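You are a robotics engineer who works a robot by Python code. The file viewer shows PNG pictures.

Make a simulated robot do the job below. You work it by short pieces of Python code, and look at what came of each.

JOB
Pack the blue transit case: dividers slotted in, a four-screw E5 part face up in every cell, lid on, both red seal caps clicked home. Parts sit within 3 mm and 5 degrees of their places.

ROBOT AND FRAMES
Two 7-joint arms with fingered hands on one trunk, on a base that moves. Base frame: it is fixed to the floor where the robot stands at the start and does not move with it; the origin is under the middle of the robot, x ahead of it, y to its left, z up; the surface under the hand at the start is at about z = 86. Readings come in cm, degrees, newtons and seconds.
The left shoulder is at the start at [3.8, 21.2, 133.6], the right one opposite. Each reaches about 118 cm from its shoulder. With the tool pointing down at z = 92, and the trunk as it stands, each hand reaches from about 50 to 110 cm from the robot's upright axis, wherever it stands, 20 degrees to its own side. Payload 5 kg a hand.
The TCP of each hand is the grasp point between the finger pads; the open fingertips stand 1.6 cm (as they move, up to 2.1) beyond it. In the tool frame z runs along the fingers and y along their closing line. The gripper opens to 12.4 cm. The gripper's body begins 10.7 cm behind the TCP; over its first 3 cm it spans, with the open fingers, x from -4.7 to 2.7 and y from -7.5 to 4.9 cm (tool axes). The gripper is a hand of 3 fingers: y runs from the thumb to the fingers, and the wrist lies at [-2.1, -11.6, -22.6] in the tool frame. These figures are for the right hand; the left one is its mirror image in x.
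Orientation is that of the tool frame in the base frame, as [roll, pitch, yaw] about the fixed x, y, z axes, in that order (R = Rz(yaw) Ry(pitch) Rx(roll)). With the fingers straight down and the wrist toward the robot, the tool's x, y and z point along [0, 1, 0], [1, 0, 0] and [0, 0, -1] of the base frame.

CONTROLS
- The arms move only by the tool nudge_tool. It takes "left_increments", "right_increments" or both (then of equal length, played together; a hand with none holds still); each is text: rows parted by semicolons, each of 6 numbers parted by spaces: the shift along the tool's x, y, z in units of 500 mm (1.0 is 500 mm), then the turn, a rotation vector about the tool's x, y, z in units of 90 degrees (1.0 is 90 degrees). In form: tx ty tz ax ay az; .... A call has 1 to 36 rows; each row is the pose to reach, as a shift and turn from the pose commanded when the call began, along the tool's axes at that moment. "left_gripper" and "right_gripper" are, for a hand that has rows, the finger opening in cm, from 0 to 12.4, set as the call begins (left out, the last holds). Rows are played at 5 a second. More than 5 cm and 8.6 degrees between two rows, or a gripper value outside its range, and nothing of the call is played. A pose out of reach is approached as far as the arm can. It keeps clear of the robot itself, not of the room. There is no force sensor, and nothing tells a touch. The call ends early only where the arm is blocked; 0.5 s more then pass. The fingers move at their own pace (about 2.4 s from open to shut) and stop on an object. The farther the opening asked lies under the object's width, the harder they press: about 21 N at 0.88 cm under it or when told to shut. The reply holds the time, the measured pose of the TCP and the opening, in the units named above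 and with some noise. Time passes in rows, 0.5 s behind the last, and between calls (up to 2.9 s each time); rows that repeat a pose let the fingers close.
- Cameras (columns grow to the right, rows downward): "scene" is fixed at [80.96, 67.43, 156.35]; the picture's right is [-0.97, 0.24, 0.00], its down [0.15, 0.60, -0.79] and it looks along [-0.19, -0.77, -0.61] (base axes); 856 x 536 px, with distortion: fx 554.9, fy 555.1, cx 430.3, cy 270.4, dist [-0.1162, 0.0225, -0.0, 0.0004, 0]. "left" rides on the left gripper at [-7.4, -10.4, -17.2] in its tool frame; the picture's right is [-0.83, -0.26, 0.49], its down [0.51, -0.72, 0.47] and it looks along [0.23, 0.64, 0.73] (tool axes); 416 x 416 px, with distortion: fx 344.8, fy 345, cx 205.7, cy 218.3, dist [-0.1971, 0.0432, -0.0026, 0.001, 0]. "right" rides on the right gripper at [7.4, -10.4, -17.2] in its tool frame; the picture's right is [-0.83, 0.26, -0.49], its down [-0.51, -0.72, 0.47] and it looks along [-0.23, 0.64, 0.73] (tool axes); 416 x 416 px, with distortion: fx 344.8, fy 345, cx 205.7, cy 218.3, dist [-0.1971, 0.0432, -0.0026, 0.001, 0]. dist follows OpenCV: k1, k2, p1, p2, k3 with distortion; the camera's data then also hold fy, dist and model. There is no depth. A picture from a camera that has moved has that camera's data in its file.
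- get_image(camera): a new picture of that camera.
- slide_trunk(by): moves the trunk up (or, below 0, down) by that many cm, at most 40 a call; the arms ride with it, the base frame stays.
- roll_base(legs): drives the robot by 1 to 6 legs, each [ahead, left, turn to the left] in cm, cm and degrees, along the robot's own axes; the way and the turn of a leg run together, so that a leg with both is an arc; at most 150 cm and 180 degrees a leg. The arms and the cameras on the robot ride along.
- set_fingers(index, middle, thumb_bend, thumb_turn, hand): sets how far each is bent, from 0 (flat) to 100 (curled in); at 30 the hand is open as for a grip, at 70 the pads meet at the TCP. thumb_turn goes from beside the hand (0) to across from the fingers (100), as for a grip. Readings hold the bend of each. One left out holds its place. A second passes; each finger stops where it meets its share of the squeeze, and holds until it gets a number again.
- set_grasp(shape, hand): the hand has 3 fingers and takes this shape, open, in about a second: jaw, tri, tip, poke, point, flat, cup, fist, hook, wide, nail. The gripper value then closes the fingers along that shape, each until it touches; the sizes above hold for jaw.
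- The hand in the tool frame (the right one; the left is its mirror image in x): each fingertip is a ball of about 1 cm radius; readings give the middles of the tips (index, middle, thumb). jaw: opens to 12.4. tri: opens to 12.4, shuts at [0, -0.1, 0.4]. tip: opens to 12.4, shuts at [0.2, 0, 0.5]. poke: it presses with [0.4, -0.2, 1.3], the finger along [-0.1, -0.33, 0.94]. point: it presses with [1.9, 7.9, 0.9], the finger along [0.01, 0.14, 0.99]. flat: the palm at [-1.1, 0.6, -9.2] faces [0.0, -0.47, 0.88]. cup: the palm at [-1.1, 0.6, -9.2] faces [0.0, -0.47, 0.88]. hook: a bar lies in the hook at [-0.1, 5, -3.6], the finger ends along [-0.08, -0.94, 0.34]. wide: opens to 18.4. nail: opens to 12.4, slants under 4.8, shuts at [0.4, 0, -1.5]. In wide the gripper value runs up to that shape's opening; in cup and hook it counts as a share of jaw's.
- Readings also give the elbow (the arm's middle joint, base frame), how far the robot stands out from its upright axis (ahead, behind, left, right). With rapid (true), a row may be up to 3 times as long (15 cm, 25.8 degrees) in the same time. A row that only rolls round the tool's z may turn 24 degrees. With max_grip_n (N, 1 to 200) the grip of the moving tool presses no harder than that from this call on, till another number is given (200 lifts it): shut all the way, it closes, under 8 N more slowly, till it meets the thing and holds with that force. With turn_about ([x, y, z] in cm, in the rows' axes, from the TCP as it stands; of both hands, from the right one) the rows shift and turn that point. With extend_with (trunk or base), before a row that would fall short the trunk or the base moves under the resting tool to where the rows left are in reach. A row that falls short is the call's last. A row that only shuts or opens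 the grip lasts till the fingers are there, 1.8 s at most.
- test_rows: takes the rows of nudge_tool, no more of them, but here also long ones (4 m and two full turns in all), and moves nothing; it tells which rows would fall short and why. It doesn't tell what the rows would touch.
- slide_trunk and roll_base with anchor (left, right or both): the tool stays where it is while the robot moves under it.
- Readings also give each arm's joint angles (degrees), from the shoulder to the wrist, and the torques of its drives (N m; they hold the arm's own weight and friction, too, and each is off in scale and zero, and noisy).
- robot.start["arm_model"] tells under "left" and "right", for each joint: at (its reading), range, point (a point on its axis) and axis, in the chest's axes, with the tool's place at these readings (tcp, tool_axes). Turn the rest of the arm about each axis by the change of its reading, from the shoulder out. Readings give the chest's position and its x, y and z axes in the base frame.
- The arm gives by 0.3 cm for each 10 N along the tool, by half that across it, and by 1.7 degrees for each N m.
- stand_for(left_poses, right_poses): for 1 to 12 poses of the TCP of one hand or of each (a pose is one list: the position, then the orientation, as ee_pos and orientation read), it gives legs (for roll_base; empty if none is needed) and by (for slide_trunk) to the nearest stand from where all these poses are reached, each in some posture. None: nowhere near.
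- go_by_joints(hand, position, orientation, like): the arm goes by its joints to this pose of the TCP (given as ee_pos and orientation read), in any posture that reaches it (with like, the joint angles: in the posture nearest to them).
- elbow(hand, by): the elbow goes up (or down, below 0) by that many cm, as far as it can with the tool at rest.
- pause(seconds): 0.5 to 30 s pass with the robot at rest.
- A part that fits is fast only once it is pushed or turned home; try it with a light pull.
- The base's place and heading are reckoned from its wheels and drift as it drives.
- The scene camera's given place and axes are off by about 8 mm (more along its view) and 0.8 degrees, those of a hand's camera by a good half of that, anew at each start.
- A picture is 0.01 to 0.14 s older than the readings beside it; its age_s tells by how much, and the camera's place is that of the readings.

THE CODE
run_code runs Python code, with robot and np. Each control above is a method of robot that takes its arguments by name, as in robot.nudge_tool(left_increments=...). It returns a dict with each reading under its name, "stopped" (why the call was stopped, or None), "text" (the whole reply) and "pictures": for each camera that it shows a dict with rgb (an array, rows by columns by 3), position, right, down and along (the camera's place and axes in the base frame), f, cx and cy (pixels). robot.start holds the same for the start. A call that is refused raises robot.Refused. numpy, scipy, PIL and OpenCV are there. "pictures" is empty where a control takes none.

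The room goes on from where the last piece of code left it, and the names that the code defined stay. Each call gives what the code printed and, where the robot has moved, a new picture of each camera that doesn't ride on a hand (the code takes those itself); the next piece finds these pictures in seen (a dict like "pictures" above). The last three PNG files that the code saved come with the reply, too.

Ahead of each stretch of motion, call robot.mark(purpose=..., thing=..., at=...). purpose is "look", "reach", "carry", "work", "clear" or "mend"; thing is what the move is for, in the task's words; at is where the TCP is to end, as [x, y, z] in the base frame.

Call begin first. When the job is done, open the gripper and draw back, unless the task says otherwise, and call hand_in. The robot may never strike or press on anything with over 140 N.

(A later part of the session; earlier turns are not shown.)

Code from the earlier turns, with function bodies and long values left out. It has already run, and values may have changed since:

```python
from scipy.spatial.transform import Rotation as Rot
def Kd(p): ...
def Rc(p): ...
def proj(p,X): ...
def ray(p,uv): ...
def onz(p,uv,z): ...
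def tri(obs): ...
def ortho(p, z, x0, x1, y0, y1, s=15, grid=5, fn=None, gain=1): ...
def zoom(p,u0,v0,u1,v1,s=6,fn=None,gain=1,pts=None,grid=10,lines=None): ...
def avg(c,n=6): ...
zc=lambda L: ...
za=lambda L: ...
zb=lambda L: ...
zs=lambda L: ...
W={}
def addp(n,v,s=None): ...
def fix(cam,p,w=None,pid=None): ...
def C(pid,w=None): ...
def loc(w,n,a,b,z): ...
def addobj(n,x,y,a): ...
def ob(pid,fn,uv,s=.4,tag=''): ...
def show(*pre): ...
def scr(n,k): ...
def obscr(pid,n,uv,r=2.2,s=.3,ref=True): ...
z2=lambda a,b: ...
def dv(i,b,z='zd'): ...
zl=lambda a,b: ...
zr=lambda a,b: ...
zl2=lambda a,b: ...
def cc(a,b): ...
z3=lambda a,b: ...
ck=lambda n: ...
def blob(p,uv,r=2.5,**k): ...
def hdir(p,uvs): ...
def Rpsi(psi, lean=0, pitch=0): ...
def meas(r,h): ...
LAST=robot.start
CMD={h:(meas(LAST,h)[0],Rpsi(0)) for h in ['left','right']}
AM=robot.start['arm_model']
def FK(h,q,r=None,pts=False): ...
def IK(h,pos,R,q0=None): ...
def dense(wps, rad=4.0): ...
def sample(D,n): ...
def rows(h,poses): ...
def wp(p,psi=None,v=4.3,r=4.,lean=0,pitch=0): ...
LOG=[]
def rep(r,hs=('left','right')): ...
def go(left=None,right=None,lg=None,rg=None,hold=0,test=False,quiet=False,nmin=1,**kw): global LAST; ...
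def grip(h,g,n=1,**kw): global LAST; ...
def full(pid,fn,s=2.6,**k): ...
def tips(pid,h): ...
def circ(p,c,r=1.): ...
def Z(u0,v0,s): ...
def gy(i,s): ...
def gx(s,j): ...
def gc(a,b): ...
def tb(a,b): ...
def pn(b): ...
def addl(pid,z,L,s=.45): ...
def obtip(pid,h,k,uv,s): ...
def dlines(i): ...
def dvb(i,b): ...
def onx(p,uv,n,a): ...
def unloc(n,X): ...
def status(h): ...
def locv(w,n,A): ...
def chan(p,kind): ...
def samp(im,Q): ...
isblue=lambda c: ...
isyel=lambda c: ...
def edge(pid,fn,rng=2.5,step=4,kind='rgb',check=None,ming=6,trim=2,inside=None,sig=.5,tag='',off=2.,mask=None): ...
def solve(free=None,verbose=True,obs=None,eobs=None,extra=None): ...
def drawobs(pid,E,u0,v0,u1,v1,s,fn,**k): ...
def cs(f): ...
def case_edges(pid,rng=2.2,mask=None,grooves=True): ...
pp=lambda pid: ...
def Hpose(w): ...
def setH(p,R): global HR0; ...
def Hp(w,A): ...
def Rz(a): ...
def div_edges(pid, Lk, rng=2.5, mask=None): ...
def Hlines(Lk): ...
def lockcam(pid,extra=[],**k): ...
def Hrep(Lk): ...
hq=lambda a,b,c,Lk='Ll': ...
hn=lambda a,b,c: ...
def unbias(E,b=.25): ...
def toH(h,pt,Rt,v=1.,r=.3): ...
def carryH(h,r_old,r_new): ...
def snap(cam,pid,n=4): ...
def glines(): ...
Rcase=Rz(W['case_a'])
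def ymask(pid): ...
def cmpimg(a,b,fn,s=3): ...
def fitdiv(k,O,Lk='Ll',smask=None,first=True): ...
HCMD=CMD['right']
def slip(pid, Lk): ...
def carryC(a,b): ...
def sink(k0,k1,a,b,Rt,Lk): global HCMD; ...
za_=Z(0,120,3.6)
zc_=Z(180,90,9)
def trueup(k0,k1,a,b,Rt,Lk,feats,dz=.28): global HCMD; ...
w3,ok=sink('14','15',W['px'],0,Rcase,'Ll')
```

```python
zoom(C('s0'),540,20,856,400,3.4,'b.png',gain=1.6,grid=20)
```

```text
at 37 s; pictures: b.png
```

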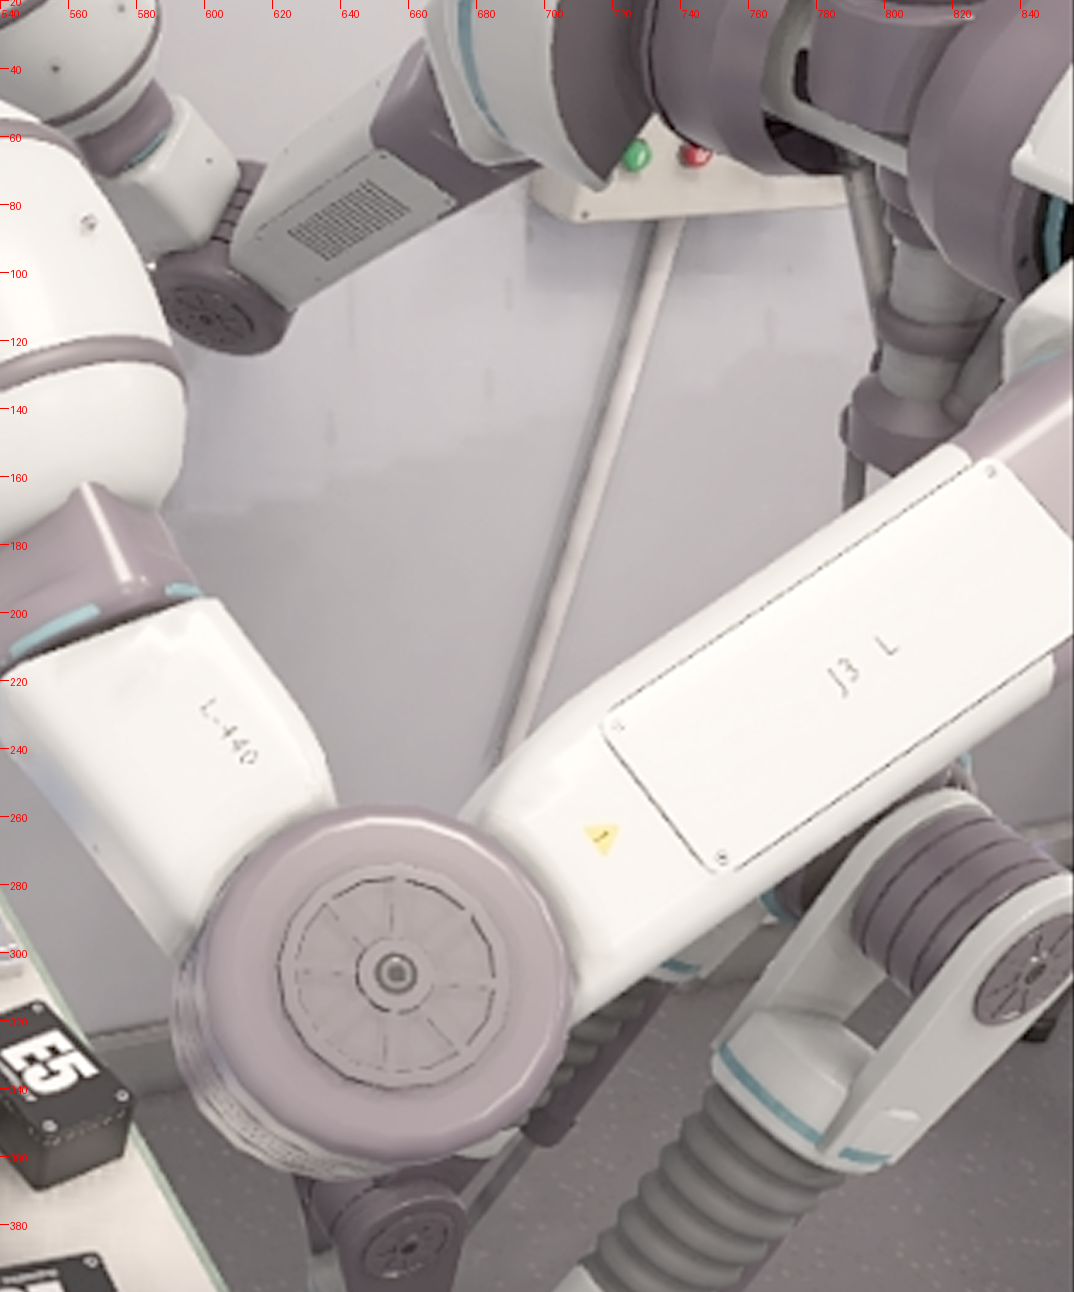

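```python
z=Z(540,20,3.4); p=C('s0')
print('floor junction',onz(p,[z(140,1100),z(280,1073),z(420,1045),z(715,992)],0))
print('skirting top at z=10',onz(p,[z(100,1035),z(420,977),z(1060,824)],10))
a=hdir(C('s0'),[(228,2),(248,100),(262,165)]); b=hdir(C('r0'),[(415,18),(330,100)])
A_=np.radians(a[1].mean());B_=np.radians(b[1].mean())
t=np.linalg.solve(np.array([[np.cos(A_),-np.cos(B_)],[np.sin(A_),-np.sin(B_)]]),b[0]-a[0]); print('corner',a[0]+t[0]*np.array([np.cos(A_),np.sin(A_)]))
for yy in (-62,-66):
  for q in [z(585,215),z(632,157)]:
    v=ray(p,q)[0]; print((p['position']+v*(yy-p['position'][1])/v[1]).round(1))
zoom(C('r1'),0,0,416,200,3,'a.png',gain=1.0,grid=20)
```

```text
floor junction [[ -8.72834818 -65.68282175   0.        ]
 [-26.51344289 -65.3689475    0.        ]
 [-45.144237   -65.12252064   0.        ]
 [-86.74901163 -63.38051939   0.        ]]
skirting top at z=10 [[  -3.03698426  -67.54346196   10.        ]
 [ -43.26428438  -66.65680398   10.        ]
 [-145.30775234  -70.00798463   10.        ]]
corner [ 94.37880707 -69.03433351]
[-31.9 -62.  102.4]
[-35.1 -62.  107.2]
[-35.3 -66.  100.8]
[-38.7 -66.  105.7]
at 37 s; pictures: a.png
```

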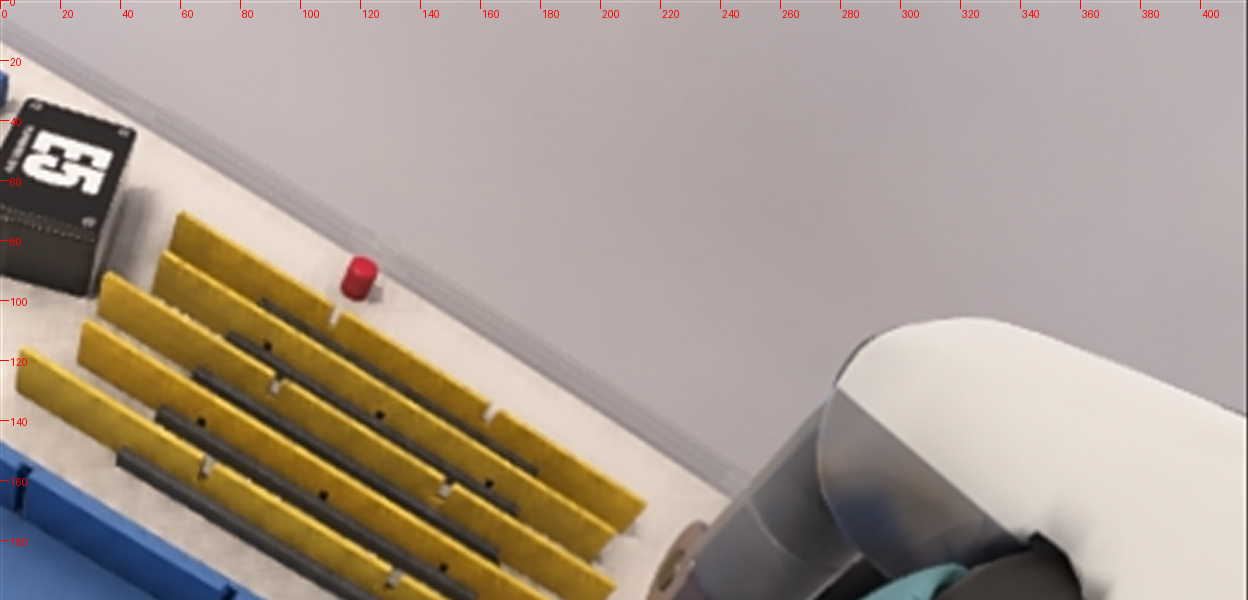

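```python
def jac(h,q):
    m=AM[h]; R=np.eye(3); t=np.zeros(3); Ps=[]; Ax=[]
    for i in range(7):
        p=np.array(m['point'][i]); a=np.array(m['axis'][i]); a=a/np.linalg.norm(a); Ri=Rot.from_rotvec(a*np.radians(q[i]-m['at'][i])).as_matrix()
        Ps.append(R@p+t); Ax.append(R@a); t=t+R@(p-Ri@p); R=R@Ri
    Ch=np.array(LAST['chest axes']).T; c=np.array(LAST['chest position'])
    tp=c+Ch@(R@np.array(m['tcp'])+t); Ps=np.array(Ps)@Ch.T+c; Ax=np.array(Ax)@Ch.T
    return tp,Ch@R@np.array(m['tool_axes']).T,np.r_[np.cross(Ax,tp-Ps).T/100,Ax.T],Ps
def sim(h,q,poses,wt=np.ones(7),sub=4):
    q=np.array(q,float); out=[]; rg=np.array(AM[h]['range'])
    for p,R in poses:
        for k in range(sub+2):
            tp,Rq,J,Ps=jac(h,q); f=1/max(1,sub-k)
            e=np.r_[(p-tp)/100,Rot.from_matrix(R@Rq.T).as_rotvec()]*f
            Wi=np.diag(1/wt); dq=Wi@J.T@np.linalg.solve(J@Wi@J.T+1e-5*np.eye(6),e); q=np.clip(q+np.degrees(dq),rg[:,0],rg[:,1])
        tp,Rq,J,Ps=jac(h,q); out.append((q.copy(),Ps[3],Ps[5],np.linalg.norm(tp-p)))
    return out
def lin(a,b,n=12): return sample(dense([a+(1,),b+(4,)]),n)
for h,r0_,r1_ in [('left',robot.start,LOG[0]),('right',robot.start,LOG[0]),('right',LOG[0],LOG[1]),('right',LOG[3],LOG[4])]:
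    o=sim(h,r0_[h+'_joint angles'],lin(meas(r0_,h),meas(r1_,h))); print(h,o[-1][0].round(1),o[-1][1].round(1),'true',r1_[h+'_joint angles'],r1_[h+'_elbow'])
```

```text
left [ 55.9  51.6 -43.  135.1  60.3 -76.6  16.3] [ 26.   57.2 110.9] true [57.6, 52.7, -45.4, 135.1, 60.6, -75.0, 17.2] [26.15, 57.46, 112.07]
right [ 31.5  43.5  -1.3 131.9  39.2 -99.8  29.5] [ 16.4 -54.  101. ] true [31.6, 48.1, -4.2, 132.0, 41.4, -96.4, 33.4] [15.76, -56.52, 103.57]
right [ 44.6  31.3 -24.9 105.2  23.5 -83.6  30.1] [ 26.5 -44.7  98.5] true [44.6, 31.5, -25.2, 105.4, 23.6, -83.5, 30.5] [26.51, -45.24, 98.96]
right [ 25.6  36.5 -25.2 139.1  15.5 -97.2  43.9] [ 13.4 -48.4  95.3] true [25.5, 36.7, -25.2, 139.2, 15.7, -97.2, 44.1] [13.61, -48.69, 95.23]
at 37 s; pictures: none, as the robot has not moved
```

```python
def pred(h,wps,q=None,start=None,show=True):
    D=dense([(start or CMD[h])[:2]+(1,)]+wps); n=int(np.ceil(D[1][-1])); o=sim(h,LAST[h+'_joint angles'] if q is None else q,sample(D,max(n,2)))
    Q=np.array([a[0] for a in o]); El=np.array([a[1] for a in o]); Wr=np.array([a[2] for a in o]); rg=np.array(AM[h]['range'])
    mg=np.minimum(Q-rg[:,0],rg[:,1]-Q).min(0)
    if show: print(f'{h} {n} rows; q end {Q[-1].round(0)} margins {mg.round(0)} elbow end {El[-1].round(0)} y {El[:,1].min():.0f}..{El[:,1].max():.0f} zmin {El[:,2].min():.0f}; wrist end {Wr[-1].round(0)} xmax {Wr[:,0].max():.0f} ymin {Wr[:,1].min():.0f} err {max(a[3] for a in o):.1f}')
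    return Q[-1]
OFF=3.42
c=CMD['right']; n=loc(W,'d1',-.15,OFF,89.45)
w1=[wp(c[0]+[0,0,4.5],c[1],v=3,r=3),wp(n+[0,0,4.8],-1.4,r=3),wp(n+[0,0,2],-1.4,v=1.5,r=.3),wp(n,-1.4,v=1.)]
q=pred('right',w1)
Rs=Rz(90)@Rot.from_rotvec(np.radians([0,-3.5,0])).as_matrix()@Rpsi(-.6)
tg=loc(W,'case',-OFF,-4.4+.05,W['zc']+.9+2.4)
w2=[wp(n+[0,0,2.5],-1.4,v=1.2,r=.5),wp(n+[0,0,7.5],-1.4,v=3,r=3),wp([tg[0]+1,tg[1],97],Rs,r=2),wp(tg,Rs,v=2)]
pred('right',w2,q,w1[-1])
robot.mark(purpose='clear',thing='long divider',at=list(CMD['right'][0]+[0,0,4]))
grip('right',1.6)
robot.mark(purpose='reach',thing='short divider',at=list(n))
go(right=w1); status('right')
assert abs(LAST['right_ee_pos'][2]-n[2])<.4
grip('right',0); status('right')
snap('right','r16')
zoom(C('r16'),0,150,416,416,3.2,'a.png',gain=1.2,grid=20)
```

```text
right 10 rows; q end [ 47.  28. -29.  99.  20. -80.  31.] margins [ 99.  51. 118.  21. 142.  27. 133.] elbow end [ 29. -42.  98.] y -46..-42 zmin 96; wrist end [ 65. -21. 112.] xmax 65 ymin -21 err 0.0
right 18 rows; q end [ 36.  49. -23. 114.  88. -82. -52.] margins [102.  51. 118.  30.  75.  28. 120.] elbow end [ 18. -56. 104.] y -56..-42 zmin 98; wrist end [ 55. -35. 115.] xmax 65 ymin -35 err 0.0
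right t=38.1 pos [ 62.62 -17.68  89.68] err [-0.16 -0.18 -0.07] rot [ 0.11 -0.03 -0.15] gap 1.47 elbow [18.43, -46.66, 95.43] q [32.3, 33.9, -27.9, 122.0, 14.8, -83.2, 39.1]
tips [[0.92, 1.79, 0.49], [-1.61, 1.87, 0.5], [-0.06, -1.89, 0.4]] [65.0, 64.0, 65.0, 100.0]
right t=40.5 pos [ 77.14 -19.58  89.43] err [ 0.11 -0.06 -0.02] rot [-0.1 -0.1  0.2] gap 1.48 elbow [28.45, -41.65, 98.16] q [47.0, 27.7, -28.8, 99.0, 20.2, -80.3, 31.3]
tips [[0.92, 1.79, 0.49], [-1.61, 1.87, 0.5], [-0.06, -1.89, 0.4]] tq [41.91, 9.42, 16.26, 9.21, -0.37, 0.78, 0.07]
right t=41.6 pos [ 77.15 -19.63  89.38] err [ 0.12 -0.11 -0.07] rot [-0.1 -0.1  0.2] gap 0.01 elbow [28.8, -41.72, 98.12] q [47.0, 27.7, -28.8, 99.0, 20.2, -80.2, 31.3]
tips [[0.89, 0.93, 0.49], [-1.66, 0.95, 0.5], [0.04, -0.98, 0.32]] [70.0, 70.0, 71.0, 100.0]
tips [[0.89, 0.93, 0.49], [-1.66, 0.95, 0.5], [0.04, -0.98, 0.32]] tq [41.9, 10.02, 16.89, 10.61, -0.15, 0.69, 0.0]
at 42 s; pictures: scene, a.png
```

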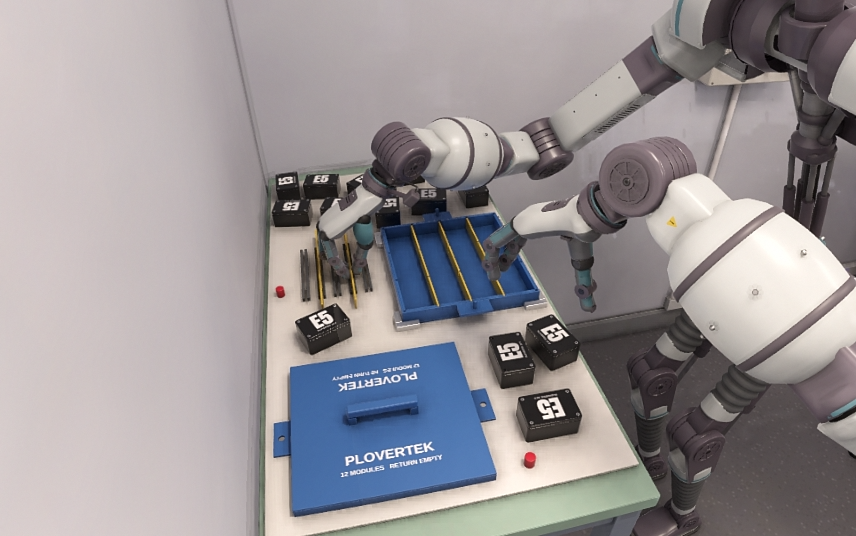

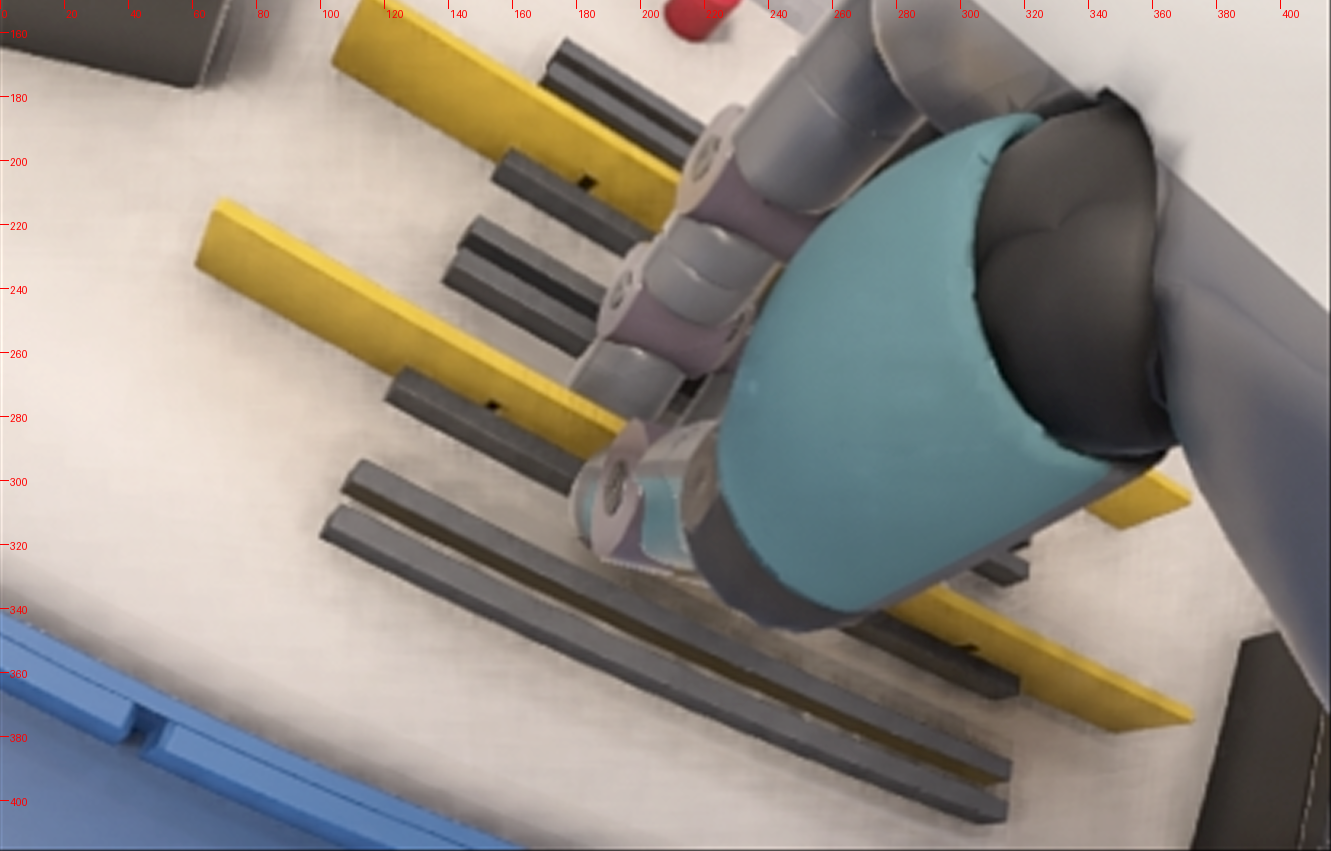

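```python
def swivel(h,q,dz):
    q=np.array(q,float); tp0,R0,J,Ps=jac(h,q); z1=Ps[3][2]+dz
    for k in range(400):
        tp,Rq,J,Ps=jac(h,q); nv=np.linalg.svd(J)[2][-1]; dzq=jac(h,q+nv*.1)[3][3][2]-Ps[3][2]
        if abs(Ps[3][2]-z1)<.1 or abs(dzq)<1e-3: break
        q+=nv*.4*np.sign(dzq)*np.sign(z1-Ps[3][2]); tp,Rq,J,Ps=jac(h,q)
        q+=np.degrees(np.linalg.pinv(J)@np.r_[(tp0-tp)/100,Rot.from_matrix(R0@Rq.T).as_rotvec()])
    return q,Ps[3]
for dz in (-3,-5,-6.5):
    q,el=swivel('right',LAST['right_joint angles'],dz); print('dz',dz,q.round(0),el.round(0))
    q2=pred('right',w2,q)
    home=wp(loc(W,'case',0,0,97),0); qh=pred('right',[home],q2,w2[-1])
    for n in 'ABCDEFGHI':
        s=n+' '
        for d in (-180,-90,0,90):
            psi=W[n+'_a']+d
            if not -125<psi<110: continue
            D=dense([home[:2]+(1,),wp([W[n+'_x'],W[n+'_y'],97],psi),wp([W[n+'_x'],W[n+'_y'],90.7],psi)]); o=sim('right',qh,sample(D,10),sub=2)
            Q=np.array([a[0] for a in o]); rg=np.array(AM['right']['range']); mg=np.minimum(Q-rg[:,0],rg[:,1]-Q).min(0)
            s+=f"| {'L' if d%180==0 else 'S'} psi {psi:.0f} el {o[-1][1].round(0)} wr {o[-1][2][:2].round(0)} mg {mg.min():.0f}(j{mg.argmin()+1}) e {o[-1][3]:.1f} "
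        print(s)
```

```text
dz -3 [ 44.  21. -21.  99.  15. -83.  24.] [ 28. -37.  95.]
right 18 rows; q end [ 33.  41. -14. 114.  83. -91. -53.] margins [ 99.  44. 126.  30.  80.  22. 119.] elbow end [ 18. -52. 100.] y -52..-37 zmin 95; wrist end [ 55. -35. 115.] xmax 65 ymin -35 err 0.0
right 14 rows; q end [  30.   25.  -17.  133.   15. -102.   29.] margins [ 92.  48. 130.  11.  82.  13. 121.] elbow end [ 18. -40.  92.] y -52..-40 zmin 92; wrist end [ 45. -20. 120.] xmax 55 ymin -35 err 0.0
A | S psi -103 el [ 22. -16.  89.] wr [ 57. -29.] mg 0(j6) e 0.0 | L psi -13 el [  5. -48.  94.] wr [ 45. -40.] mg 11(j4) e 0.0 | S psi 77 el [ 13. -57. 103.] wr [ 56. -53.] mg 11(j4) e 0.0 
B | L psi -99 el [ 28. -21.  92.] wr [ 66. -28.] mg 0(j6) e 0.2 | S psi -9 el [ 15. -47.  95.] wr [ 54. -40.] mg 12(j4) e 0.0 | L psi 81 el [ 23. -53. 104.] wr [ 66. -51.] mg 12(j4) e 0.0 
C | S psi -111 el [ 37. -24.  99.] wr [ 79. -31.] mg 0(j6) e 0.2 | L psi -21 el [ 24. -44.  97.] wr [ 65. -40.] mg 12(j4) e 0.0 | S psi 69 el [ 31. -50. 106.] wr [ 74. -54.] mg 13(j4) e 0.0 
D | S psi -102 el [ 44. -30. 108.] wr [ 88. -33.] mg 3(j6) e 0.0 | L psi -12 el [ 33. -43. 102.] wr [ 76. -44.] mg 13(j4) e 0.0 | S psi 78 el [ 44. -42. 118.] wr [ 86. -56.] mg 13(j4) e 1.1 
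E | S psi -76 el [  5. -43.  91.] wr [ 43. -43.] mg 0(j6) e 0.0 | L psi 14 el [ -5. -54.  99.] wr [ 37. -59.] mg 10(j4) e 0.0 | S psi 104 el [  9. -62. 109.] wr [ 53. -65.] mg 9(j6) e 0.0 
F | S psi -87 el [ 17. -42.  92.] wr [ 56. -44.] mg 0(j6) e 0.0 | L psi 3 el [  5. -54.  99.] wr [ 47. -59.] mg 11(j4) e 0.0 | S psi 93 el [ 18. -59. 108.] wr [ 61. -67.] mg 10(j6) e 0.0 
G | S psi -54 el [ 20. -44.  95.] wr [ 61. -43.] mg 12(j4) e 0.0 | L psi 36 el [ 19. -55. 102.] wr [ 61. -60.] mg 12(j4) e 0.0 
H | S psi -103 el [ 38. -36. 103.] wr [ 80. -43.] mg 2(j6) e 0.0 | L psi -13 el [ 26. -49. 101.] wr [ 68. -54.] mg 13(j4) e 0.0 | S psi 77 el [ 39. -49. 116.] wr [ 79. -66.] mg 13(j4) e 0.0 
I | L psi -90 el [ 43. -37. 110.] wr [ 86. -45.] mg 10(j6) e 0.0 | S psi 0 el [ 34. -47. 107.] wr [ 77. -59.] mg 13(j4) e 0.0 
dz -5 [ 42.  15. -14.  99.  11. -84.  17.] [ 27. -33.  93.]
right 18 rows; q end [ 31.  34.  -8. 114.  78. -99. -54.] margins [ 97.  38. 133.  30.  85.  14. 118.] elbow end [ 17. -47.  96.] y -48..-33 zmin 93; wrist end [ 55. -35. 115.] xmax 65 ymin -35 err 0.0
right 14 rows; q end [  28.   17.  -12.  133.   10. -104.   20.] margins [ 91.  40. 135.  11.  87.  11. 120.] elbow end [ 16. -34.  89.] y -47..-34 zmin 89; wrist end [ 45. -20. 120.] xmax 55 ymin -35 err 0.0
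A | S psi -103 el [ 22. -15.  90.] wr [ 57. -29.] mg 0(j6) e 0.0 | L psi -13 el [  7. -42.  90.] wr [ 45. -40.] mg 11(j4) e 0.0 | S psi 77 el [ 14. -53.  99.] wr [ 56. -53.] mg 11(j4) e 0.0 
B | L psi -99 el [ 28. -20.  92.] wr [ 66. -28.] mg 0(j6) e 0.0 | S psi -9 el [ 16. -41.  92.] wr [ 54. -40.] mg 12(j6) e 0.0 | L psi 81 el [ 24. -50. 101.] wr [ 66. -51.] mg 12(j4) e 0.0 
C | S psi -111 el [ 37. -23.  99.] wr [ 79. -31.] mg 0(j6) e 0.0 | L psi -21 el [ 25. -40.  94.] wr [ 65. -40.] mg 12(j6) e 0.0 | S psi 69 el [ 32. -47. 104.] wr [ 74. -54.] mg 13(j4) e 0.0 
D | S psi -102 el [ 44. -27. 108.] wr [ 88. -33.] mg 5(j6) e 0.0 | L psi -12 el [ 33. -39. 101.] wr [ 76. -44.] mg 12(j6) e 0.0 | S psi 78 el [ 44. -41. 118.] wr [ 86. -56.] mg 13(j4) e 1.1 
E | S psi -76 el [  7. -37.  88.] wr [ 43. -43.] mg 0(j6) e 0.0 | L psi 14 el [ -2. -48.  94.] wr [ 37. -59.] mg 10(j4) e 0.0 | S psi 104 el [ 10. -59. 105.] wr [ 53. -65.] mg 2(j6) e 0.0 
F | S psi -87 el [ 18. -37.  91.] wr [ 56. -44.] mg 0(j6) e 0.0 | L psi 3 el [  8. -49.  95.] wr [ 47. -59.] mg 11(j4) e 0.0 | S psi 93 el [ 19. -57. 105.] wr [ 61. -67.] mg 5(j6) e 0.0 
G | S psi -54 el [ 22. -39.  93.] wr [ 61. -43.] mg 11(j6) e 0.0 | L psi 36 el [ 20. -51. 100.] wr [ 61. -60.] mg 12(j4) e 0.0 
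H | S psi -103 el [ 39. -33. 103.] wr [ 80. -43.] mg 4(j6) e 0.0 | L psi -13 el [ 27. -45.  99.] wr [ 68. -54.] mg 12(j6) e 0.0 | S psi 77 el [ 39. -48. 115.] wr [ 79. -66.] mg 13(j4) e 0.0 
I | L psi -90 el [ 43. -35. 109.] wr [ 86. -45.] mg 11(j6) e 0.0 | S psi 0 el [ 35. -45. 106.] wr [ 77. -59.] mg 13(j6) e 0.0 
dz -6.5 [ 40.   8.  -7.  99.   5. -85.   9.] [ 26. -27.  92.]
right 18 rows; q end [  30.   25.   -1.  114.   72. -109.  -57.] margins [ 96.  31. 140.  30.  91.   5. 115.] elbow end [ 18. -41.  92.] y -41..-27 zmin 92; wrist end [ 55. -35. 115.] xmax 65 ymin -35 err 0.0
right 14 rows; q end [  26.    7.   -6.  133.    3. -105.   10.] margins [ 91.  30. 141.  11.  93.   7. 117.] elbow end [ 15. -27.  87.] y -41..-27 zmin 87; wrist end [ 45. -20. 120.] xmax 55 ymin -35 err 0.0
A | S psi -103 el [ 22. -15.  90.] wr [ 57. -29.] mg 0(j6) e 0.0 | L psi -13 el [  9. -34.  88.] wr [ 45. -40.] mg 10(j6) e 0.0 | S psi 77 el [ 16. -48.  95.] wr [ 56. -53.] mg 5(j6) e 0.0 
B | L psi -99 el [ 28. -19.  92.] wr [ 66. -28.] mg 0(j6) e 0.0 | S psi -9 el [ 17. -35.  90.] wr [ 54. -40.] mg 10(j6) e 0.0 | L psi 81 el [ 25. -46.  98.] wr [ 66. -51.] mg 6(j6) e 0.0 
C | S psi -111 el [ 38. -21.  99.] wr [ 79. -31.] mg 0(j6) e 0.0 | L psi -21 el [ 26. -34.  93.] wr [ 65. -40.] mg 10(j6) e 0.0 | S psi 69 el [ 33. -44. 103.] wr [ 74. -54.] mg 11(j6) e 0.0 
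D | S psi -102 el [ 44. -25. 108.] wr [ 88. -33.] mg 9(j6) e 0.0 | L psi -12 el [ 34. -35.  99.] wr [ 76. -44.] mg 11(j6) e 0.0 | S psi 78 el [ 45. -41. 118.] wr [ 86. -56.] mg 11(j6) e 1.1 
E | S psi -76 el [ 10. -30.  87.] wr [ 43. -43.] mg 3(j6) e 0.0 | L psi 14 el [  3. -42.  91.] wr [ 37. -59.] mg 10(j4) e 0.0 | S psi 104 el [ 10. -58. 103.] wr [ 53. -65.] mg 0(j6) e 0.0 
F | S psi -87 el [ 21. -31.  90.] wr [ 56. -44.] mg 3(j6) e 0.0 | L psi 3 el [ 12. -43.  92.] wr [ 47. -59.] mg 10(j6) e 0.0 | S psi 93 el [ 20. -55. 103.] wr [ 61. -67.] mg 0(j6) e 0.0 
G | S psi -54 el [ 24. -33.  92.] wr [ 61. -43.] mg 10(j6) e 0.0 | L psi 36 el [ 22. -46.  97.] wr [ 61. -60.] mg 11(j6) e 0.0 
H | S psi -103 el [ 40. -30. 103.] wr [ 80. -43.] mg 8(j6) e 0.0 | L psi -13 el [ 29. -40.  98.] wr [ 68. -54.] mg 11(j6) e 0.0 | S psi 77 el [ 40. -47. 114.] wr [ 79. -66.] mg 11(j6) e 0.0 
I | L psi -90 el [ 44. -32. 109.] wr [ 86. -45.] mg 10(j6) e 0.0 | S psi 0 el [ 36. -42. 105.] wr [ 77. -59.] mg 11(j6) e 0.0
at 42 s; pictures: none, as the robot has not moved
```

```python
tg=loc(W,'case',-OFF,-4.4+.05,W['zc']+1.3+2.4); n=CMD['right'][0]
robot.mark(purpose='carry',thing='short divider',at=[tg[0],tg[1],89.8])
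LAST=robot.elbow(hand='right',by=-4.5); rep(LAST,['right'])
w2=[wp(n+[0,0,2.5],-1.4,v=1.2,r=.5),wp(n+[0,0,7.5],-1.4,v=3,r=3),wp([tg[0]+1,tg[1],97],Rs,r=2),wp(tg,Rs,v=2)]
pred('right',w2)
assert np.linalg.norm(np.array(LAST['right_ee_pos'])-n)<.4
go(right=w2); status('right'); print(LAST['stands out'])
snap('right','r17');snap('left','l17');snap('scene','s17')
Rcs=Rz(W['case_a']+90)
setH(loc(W,'case',0,-4.4,W['zc']+1.3),Rcs)
Er=lockcam('r17'); El=lockcam('l17'); show('r17')
zoom(C('r17'),0,60,416,416,3.3,'a.png',lines=Hlines('Ls')+glines(),gain=1.3,grid=20)
zoom(C('l17'),190,40,400,150,6.5,'c.png',lines=Hlines('Ls'),gain=1.3)
```

```text
right t=42.8 pos [ 77.14 -19.6   89.39] err [ 0.11 -0.08 -0.06] rot [-0.  -0.   0.2] gap 0.01 elbow [27.47, -35.45, 94.04] q [42.7, 18.7, -18.0, 99.0, 13.5, -83.2, 21.1]
right 18 rows; q end [ 32.  38. -11. 114.  81. -95. -53.] margins [ 98.  42. 129.  30.  82.  19. 119.] elbow end [ 18. -50.  98.] y -50..-35 zmin 94; wrist end [ 55. -35. 116.] xmax 65 ymin -35 err 0.0
right t=46.8 pos [ 53.05 -21.76  93.89] err [-0.1  -0.04  0.04] rot [-0.1   0.16 -0.1 ] gap 0.01 elbow [17.63, -49.97, 98.05] q [32.1, 38.1, -11.1, 114.3, 81.0, -95.0, -53.0]
tips [[0.76, 0.74, 0.45], [-1.66, 0.95, 0.5], [-0.02, -0.96, 0.33]] tq [28.68, 19.73, 16.8, 8.04, 1.2, 0.51, -0.09]
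[60.7, 26.0, 66.8, 59.4]
r17_t0=-0.06±0.05, r17_r0=-0.17±0.05, r17_t1=-0.04±0.03, r17_r1=0.06±0.09, r17_t2=-0.10±0.01, r17_r2=0.10±0.05
at 47 s; pictures: scene, a.png, c.png
```

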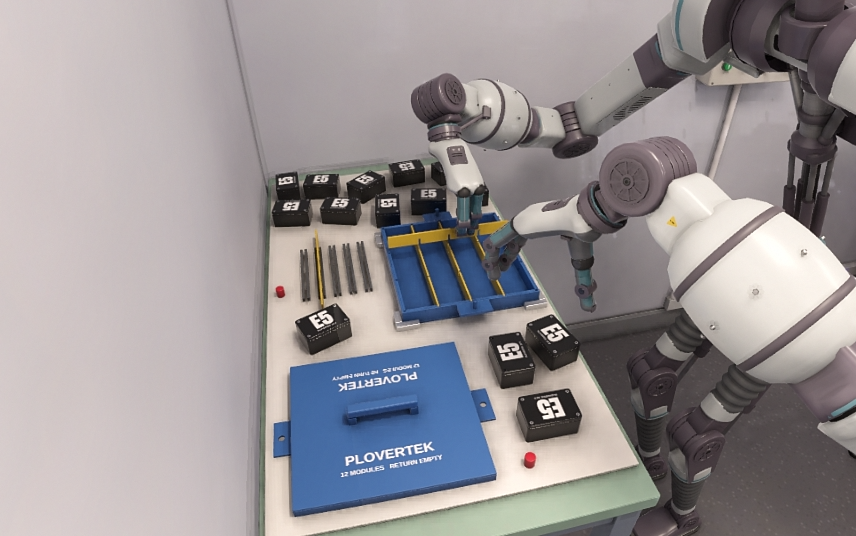

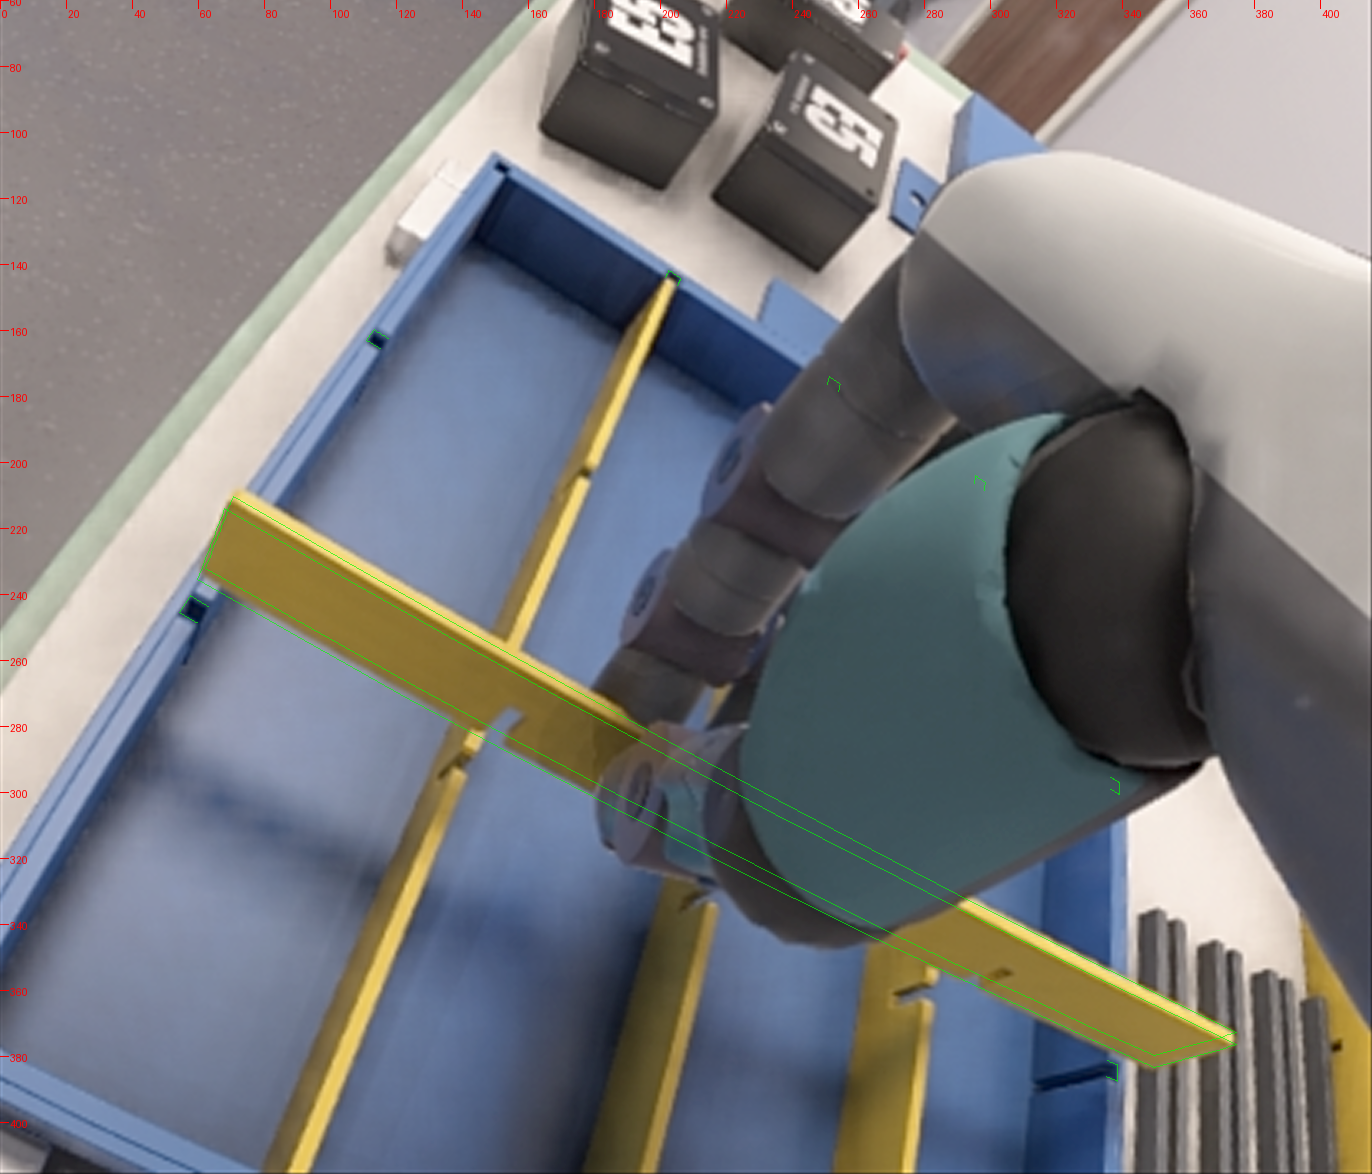

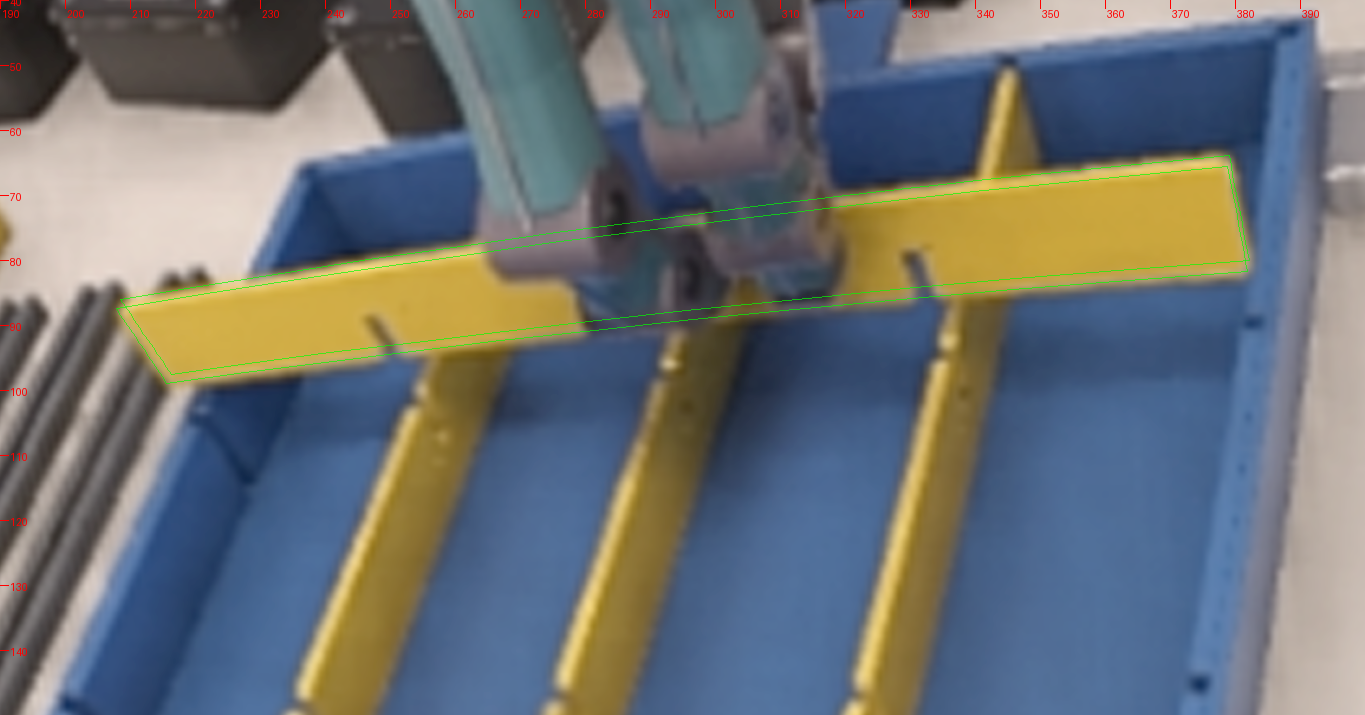

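```python
za_=Z(0,60,3.3); zc_=Z(190,40,6.5)
hs=lambda a,b,c:hq(a,b,c,'Ls')
E=fitdiv('17',[('r17',hs(0,-1,1),za_(1236,1041),.7),('r17',hs(.15,1,1),za_(239,488),.7),('r17',hs(-.15,1,0),za_(204,573),.7),('l17',hs(0,1,1),zc_(1227,157),.7),('l17',hs(.15,1,0),zc_(1248,277),.7),('l17',hs(0,-1,1),zc_(119,302),.7),('l17',hs(.15,-1,0),zc_(166,387),.7)],'Ls')
E=trueup('17','18',0,-4.4,Rcs,'Ls',[hs(0,-1,1),hs(.15,1,1),hs(-.15,1,0)])
LL=[locv(W,'case',[[i*W['px']+s*.15,b,W['zf']+2.5] for s,b in [(1,-13),(1,-4.63),(-1,-4.63),(-1,-13)]]) for i in (-1,0,1)]+[locv(W,'case',[[i*W['px']+s*.15,b,W['zf']+2.5] for s,b in [(1,4),(1,-4.17),(-1,-4.17),(-1,4)]]) for i in (-1,0,1)]
zoom(C('r18'),40,190,200,330,8,'a.png',lines=Hlines('Ls')+glines()+LL,gain=1.3)
zoom(C('r18'),190,310,390,416,7,'b.png',lines=Hlines('Ls')+glines()+LL,gain=1.3)
zoom(C('l18'),200,55,400,150,7,'c.png',lines=Hlines('Ls')+glines()+LL,gain=1.3)
```

```text
r17 0.29; l17 0.24; s17 0.12
worst [('r17', 'pt', [-1.3, -0.2]), ('r17', 'pt', [-0.7, -0.4]), ('l17', 'pt', [-0.1, -0.8]), ('l17', 'pt', [0.2, 0.8]), ('l17', 'pt', [0.0, 0.7]), ('l17', 'pt', [0.6, -0.3]), ('l17', 'H101[24]', [-0.2, 0.5])]
ends (case frame) bottom+,bottom-,top+,top-
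 [[-12.36, -4.3, 91.54], [12.3, -4.42, 91.36], [-12.35, -4.28, 94.04], [12.32, -4.4, 93.86]] 
rot vs case [-2.000e-02  6.800e-01  8.971e+01] sd [np.float64(0.011), np.float64(0.016), np.float64(0.016), np.float64(0.459), np.float64(0.095), np.float64(0.072)]
right t=47.6 pos [ 53.1  -21.77  92.68] err [-0.06  0.03 -0.12] rot [-0.04 -0.21  0.01] gap 0.01 elbow [16.63, -50.09, 97.79] q [30.9, 38.0, -10.9, 113.7, 80.8, -93.9, -55.1]
tips [[0.91, 0.79, 0.46], [-1.6, 0.81, 0.52], [0.01, -0.93, 0.32]] tq [29.85, 18.48, 16.99, 7.59, 1.0, 0.38, 0.01]
r18 1.02; l18 0.13; s18 0.11
worst [('r18', 'pt', [-2.8, -4.3]), ('r18', 'pt', [-2.8, 2.0]), ('r18', 'pt', [-2.2, 1.9]), ('r18', 'H111[24]', [-0.2, 0.7]), ('r18', 'ix-1-1[15]', [-0.2, 0.5]), ('r18', 'H200[6]', [0.1, 0.3]), ('r18', 'H001[1]', [0.3, 0.0])]
ends (case frame) bottom+,bottom-,top+,top-
 [[-12.41, -4.81, 90.61], [12.25, -3.98, 90.34], [-12.38, -4.81, 93.11], [12.27, -3.98, 92.83]] 
rot vs case [ 0.44  0.57 91.93] sd [np.float64(0.011), np.float64(0.017), np.float64(0.016), np.float64(0.489), np.float64(0.097), np.float64(0.075)]
at 48 s; pictures: scene, a.png, b.png, c.png
```

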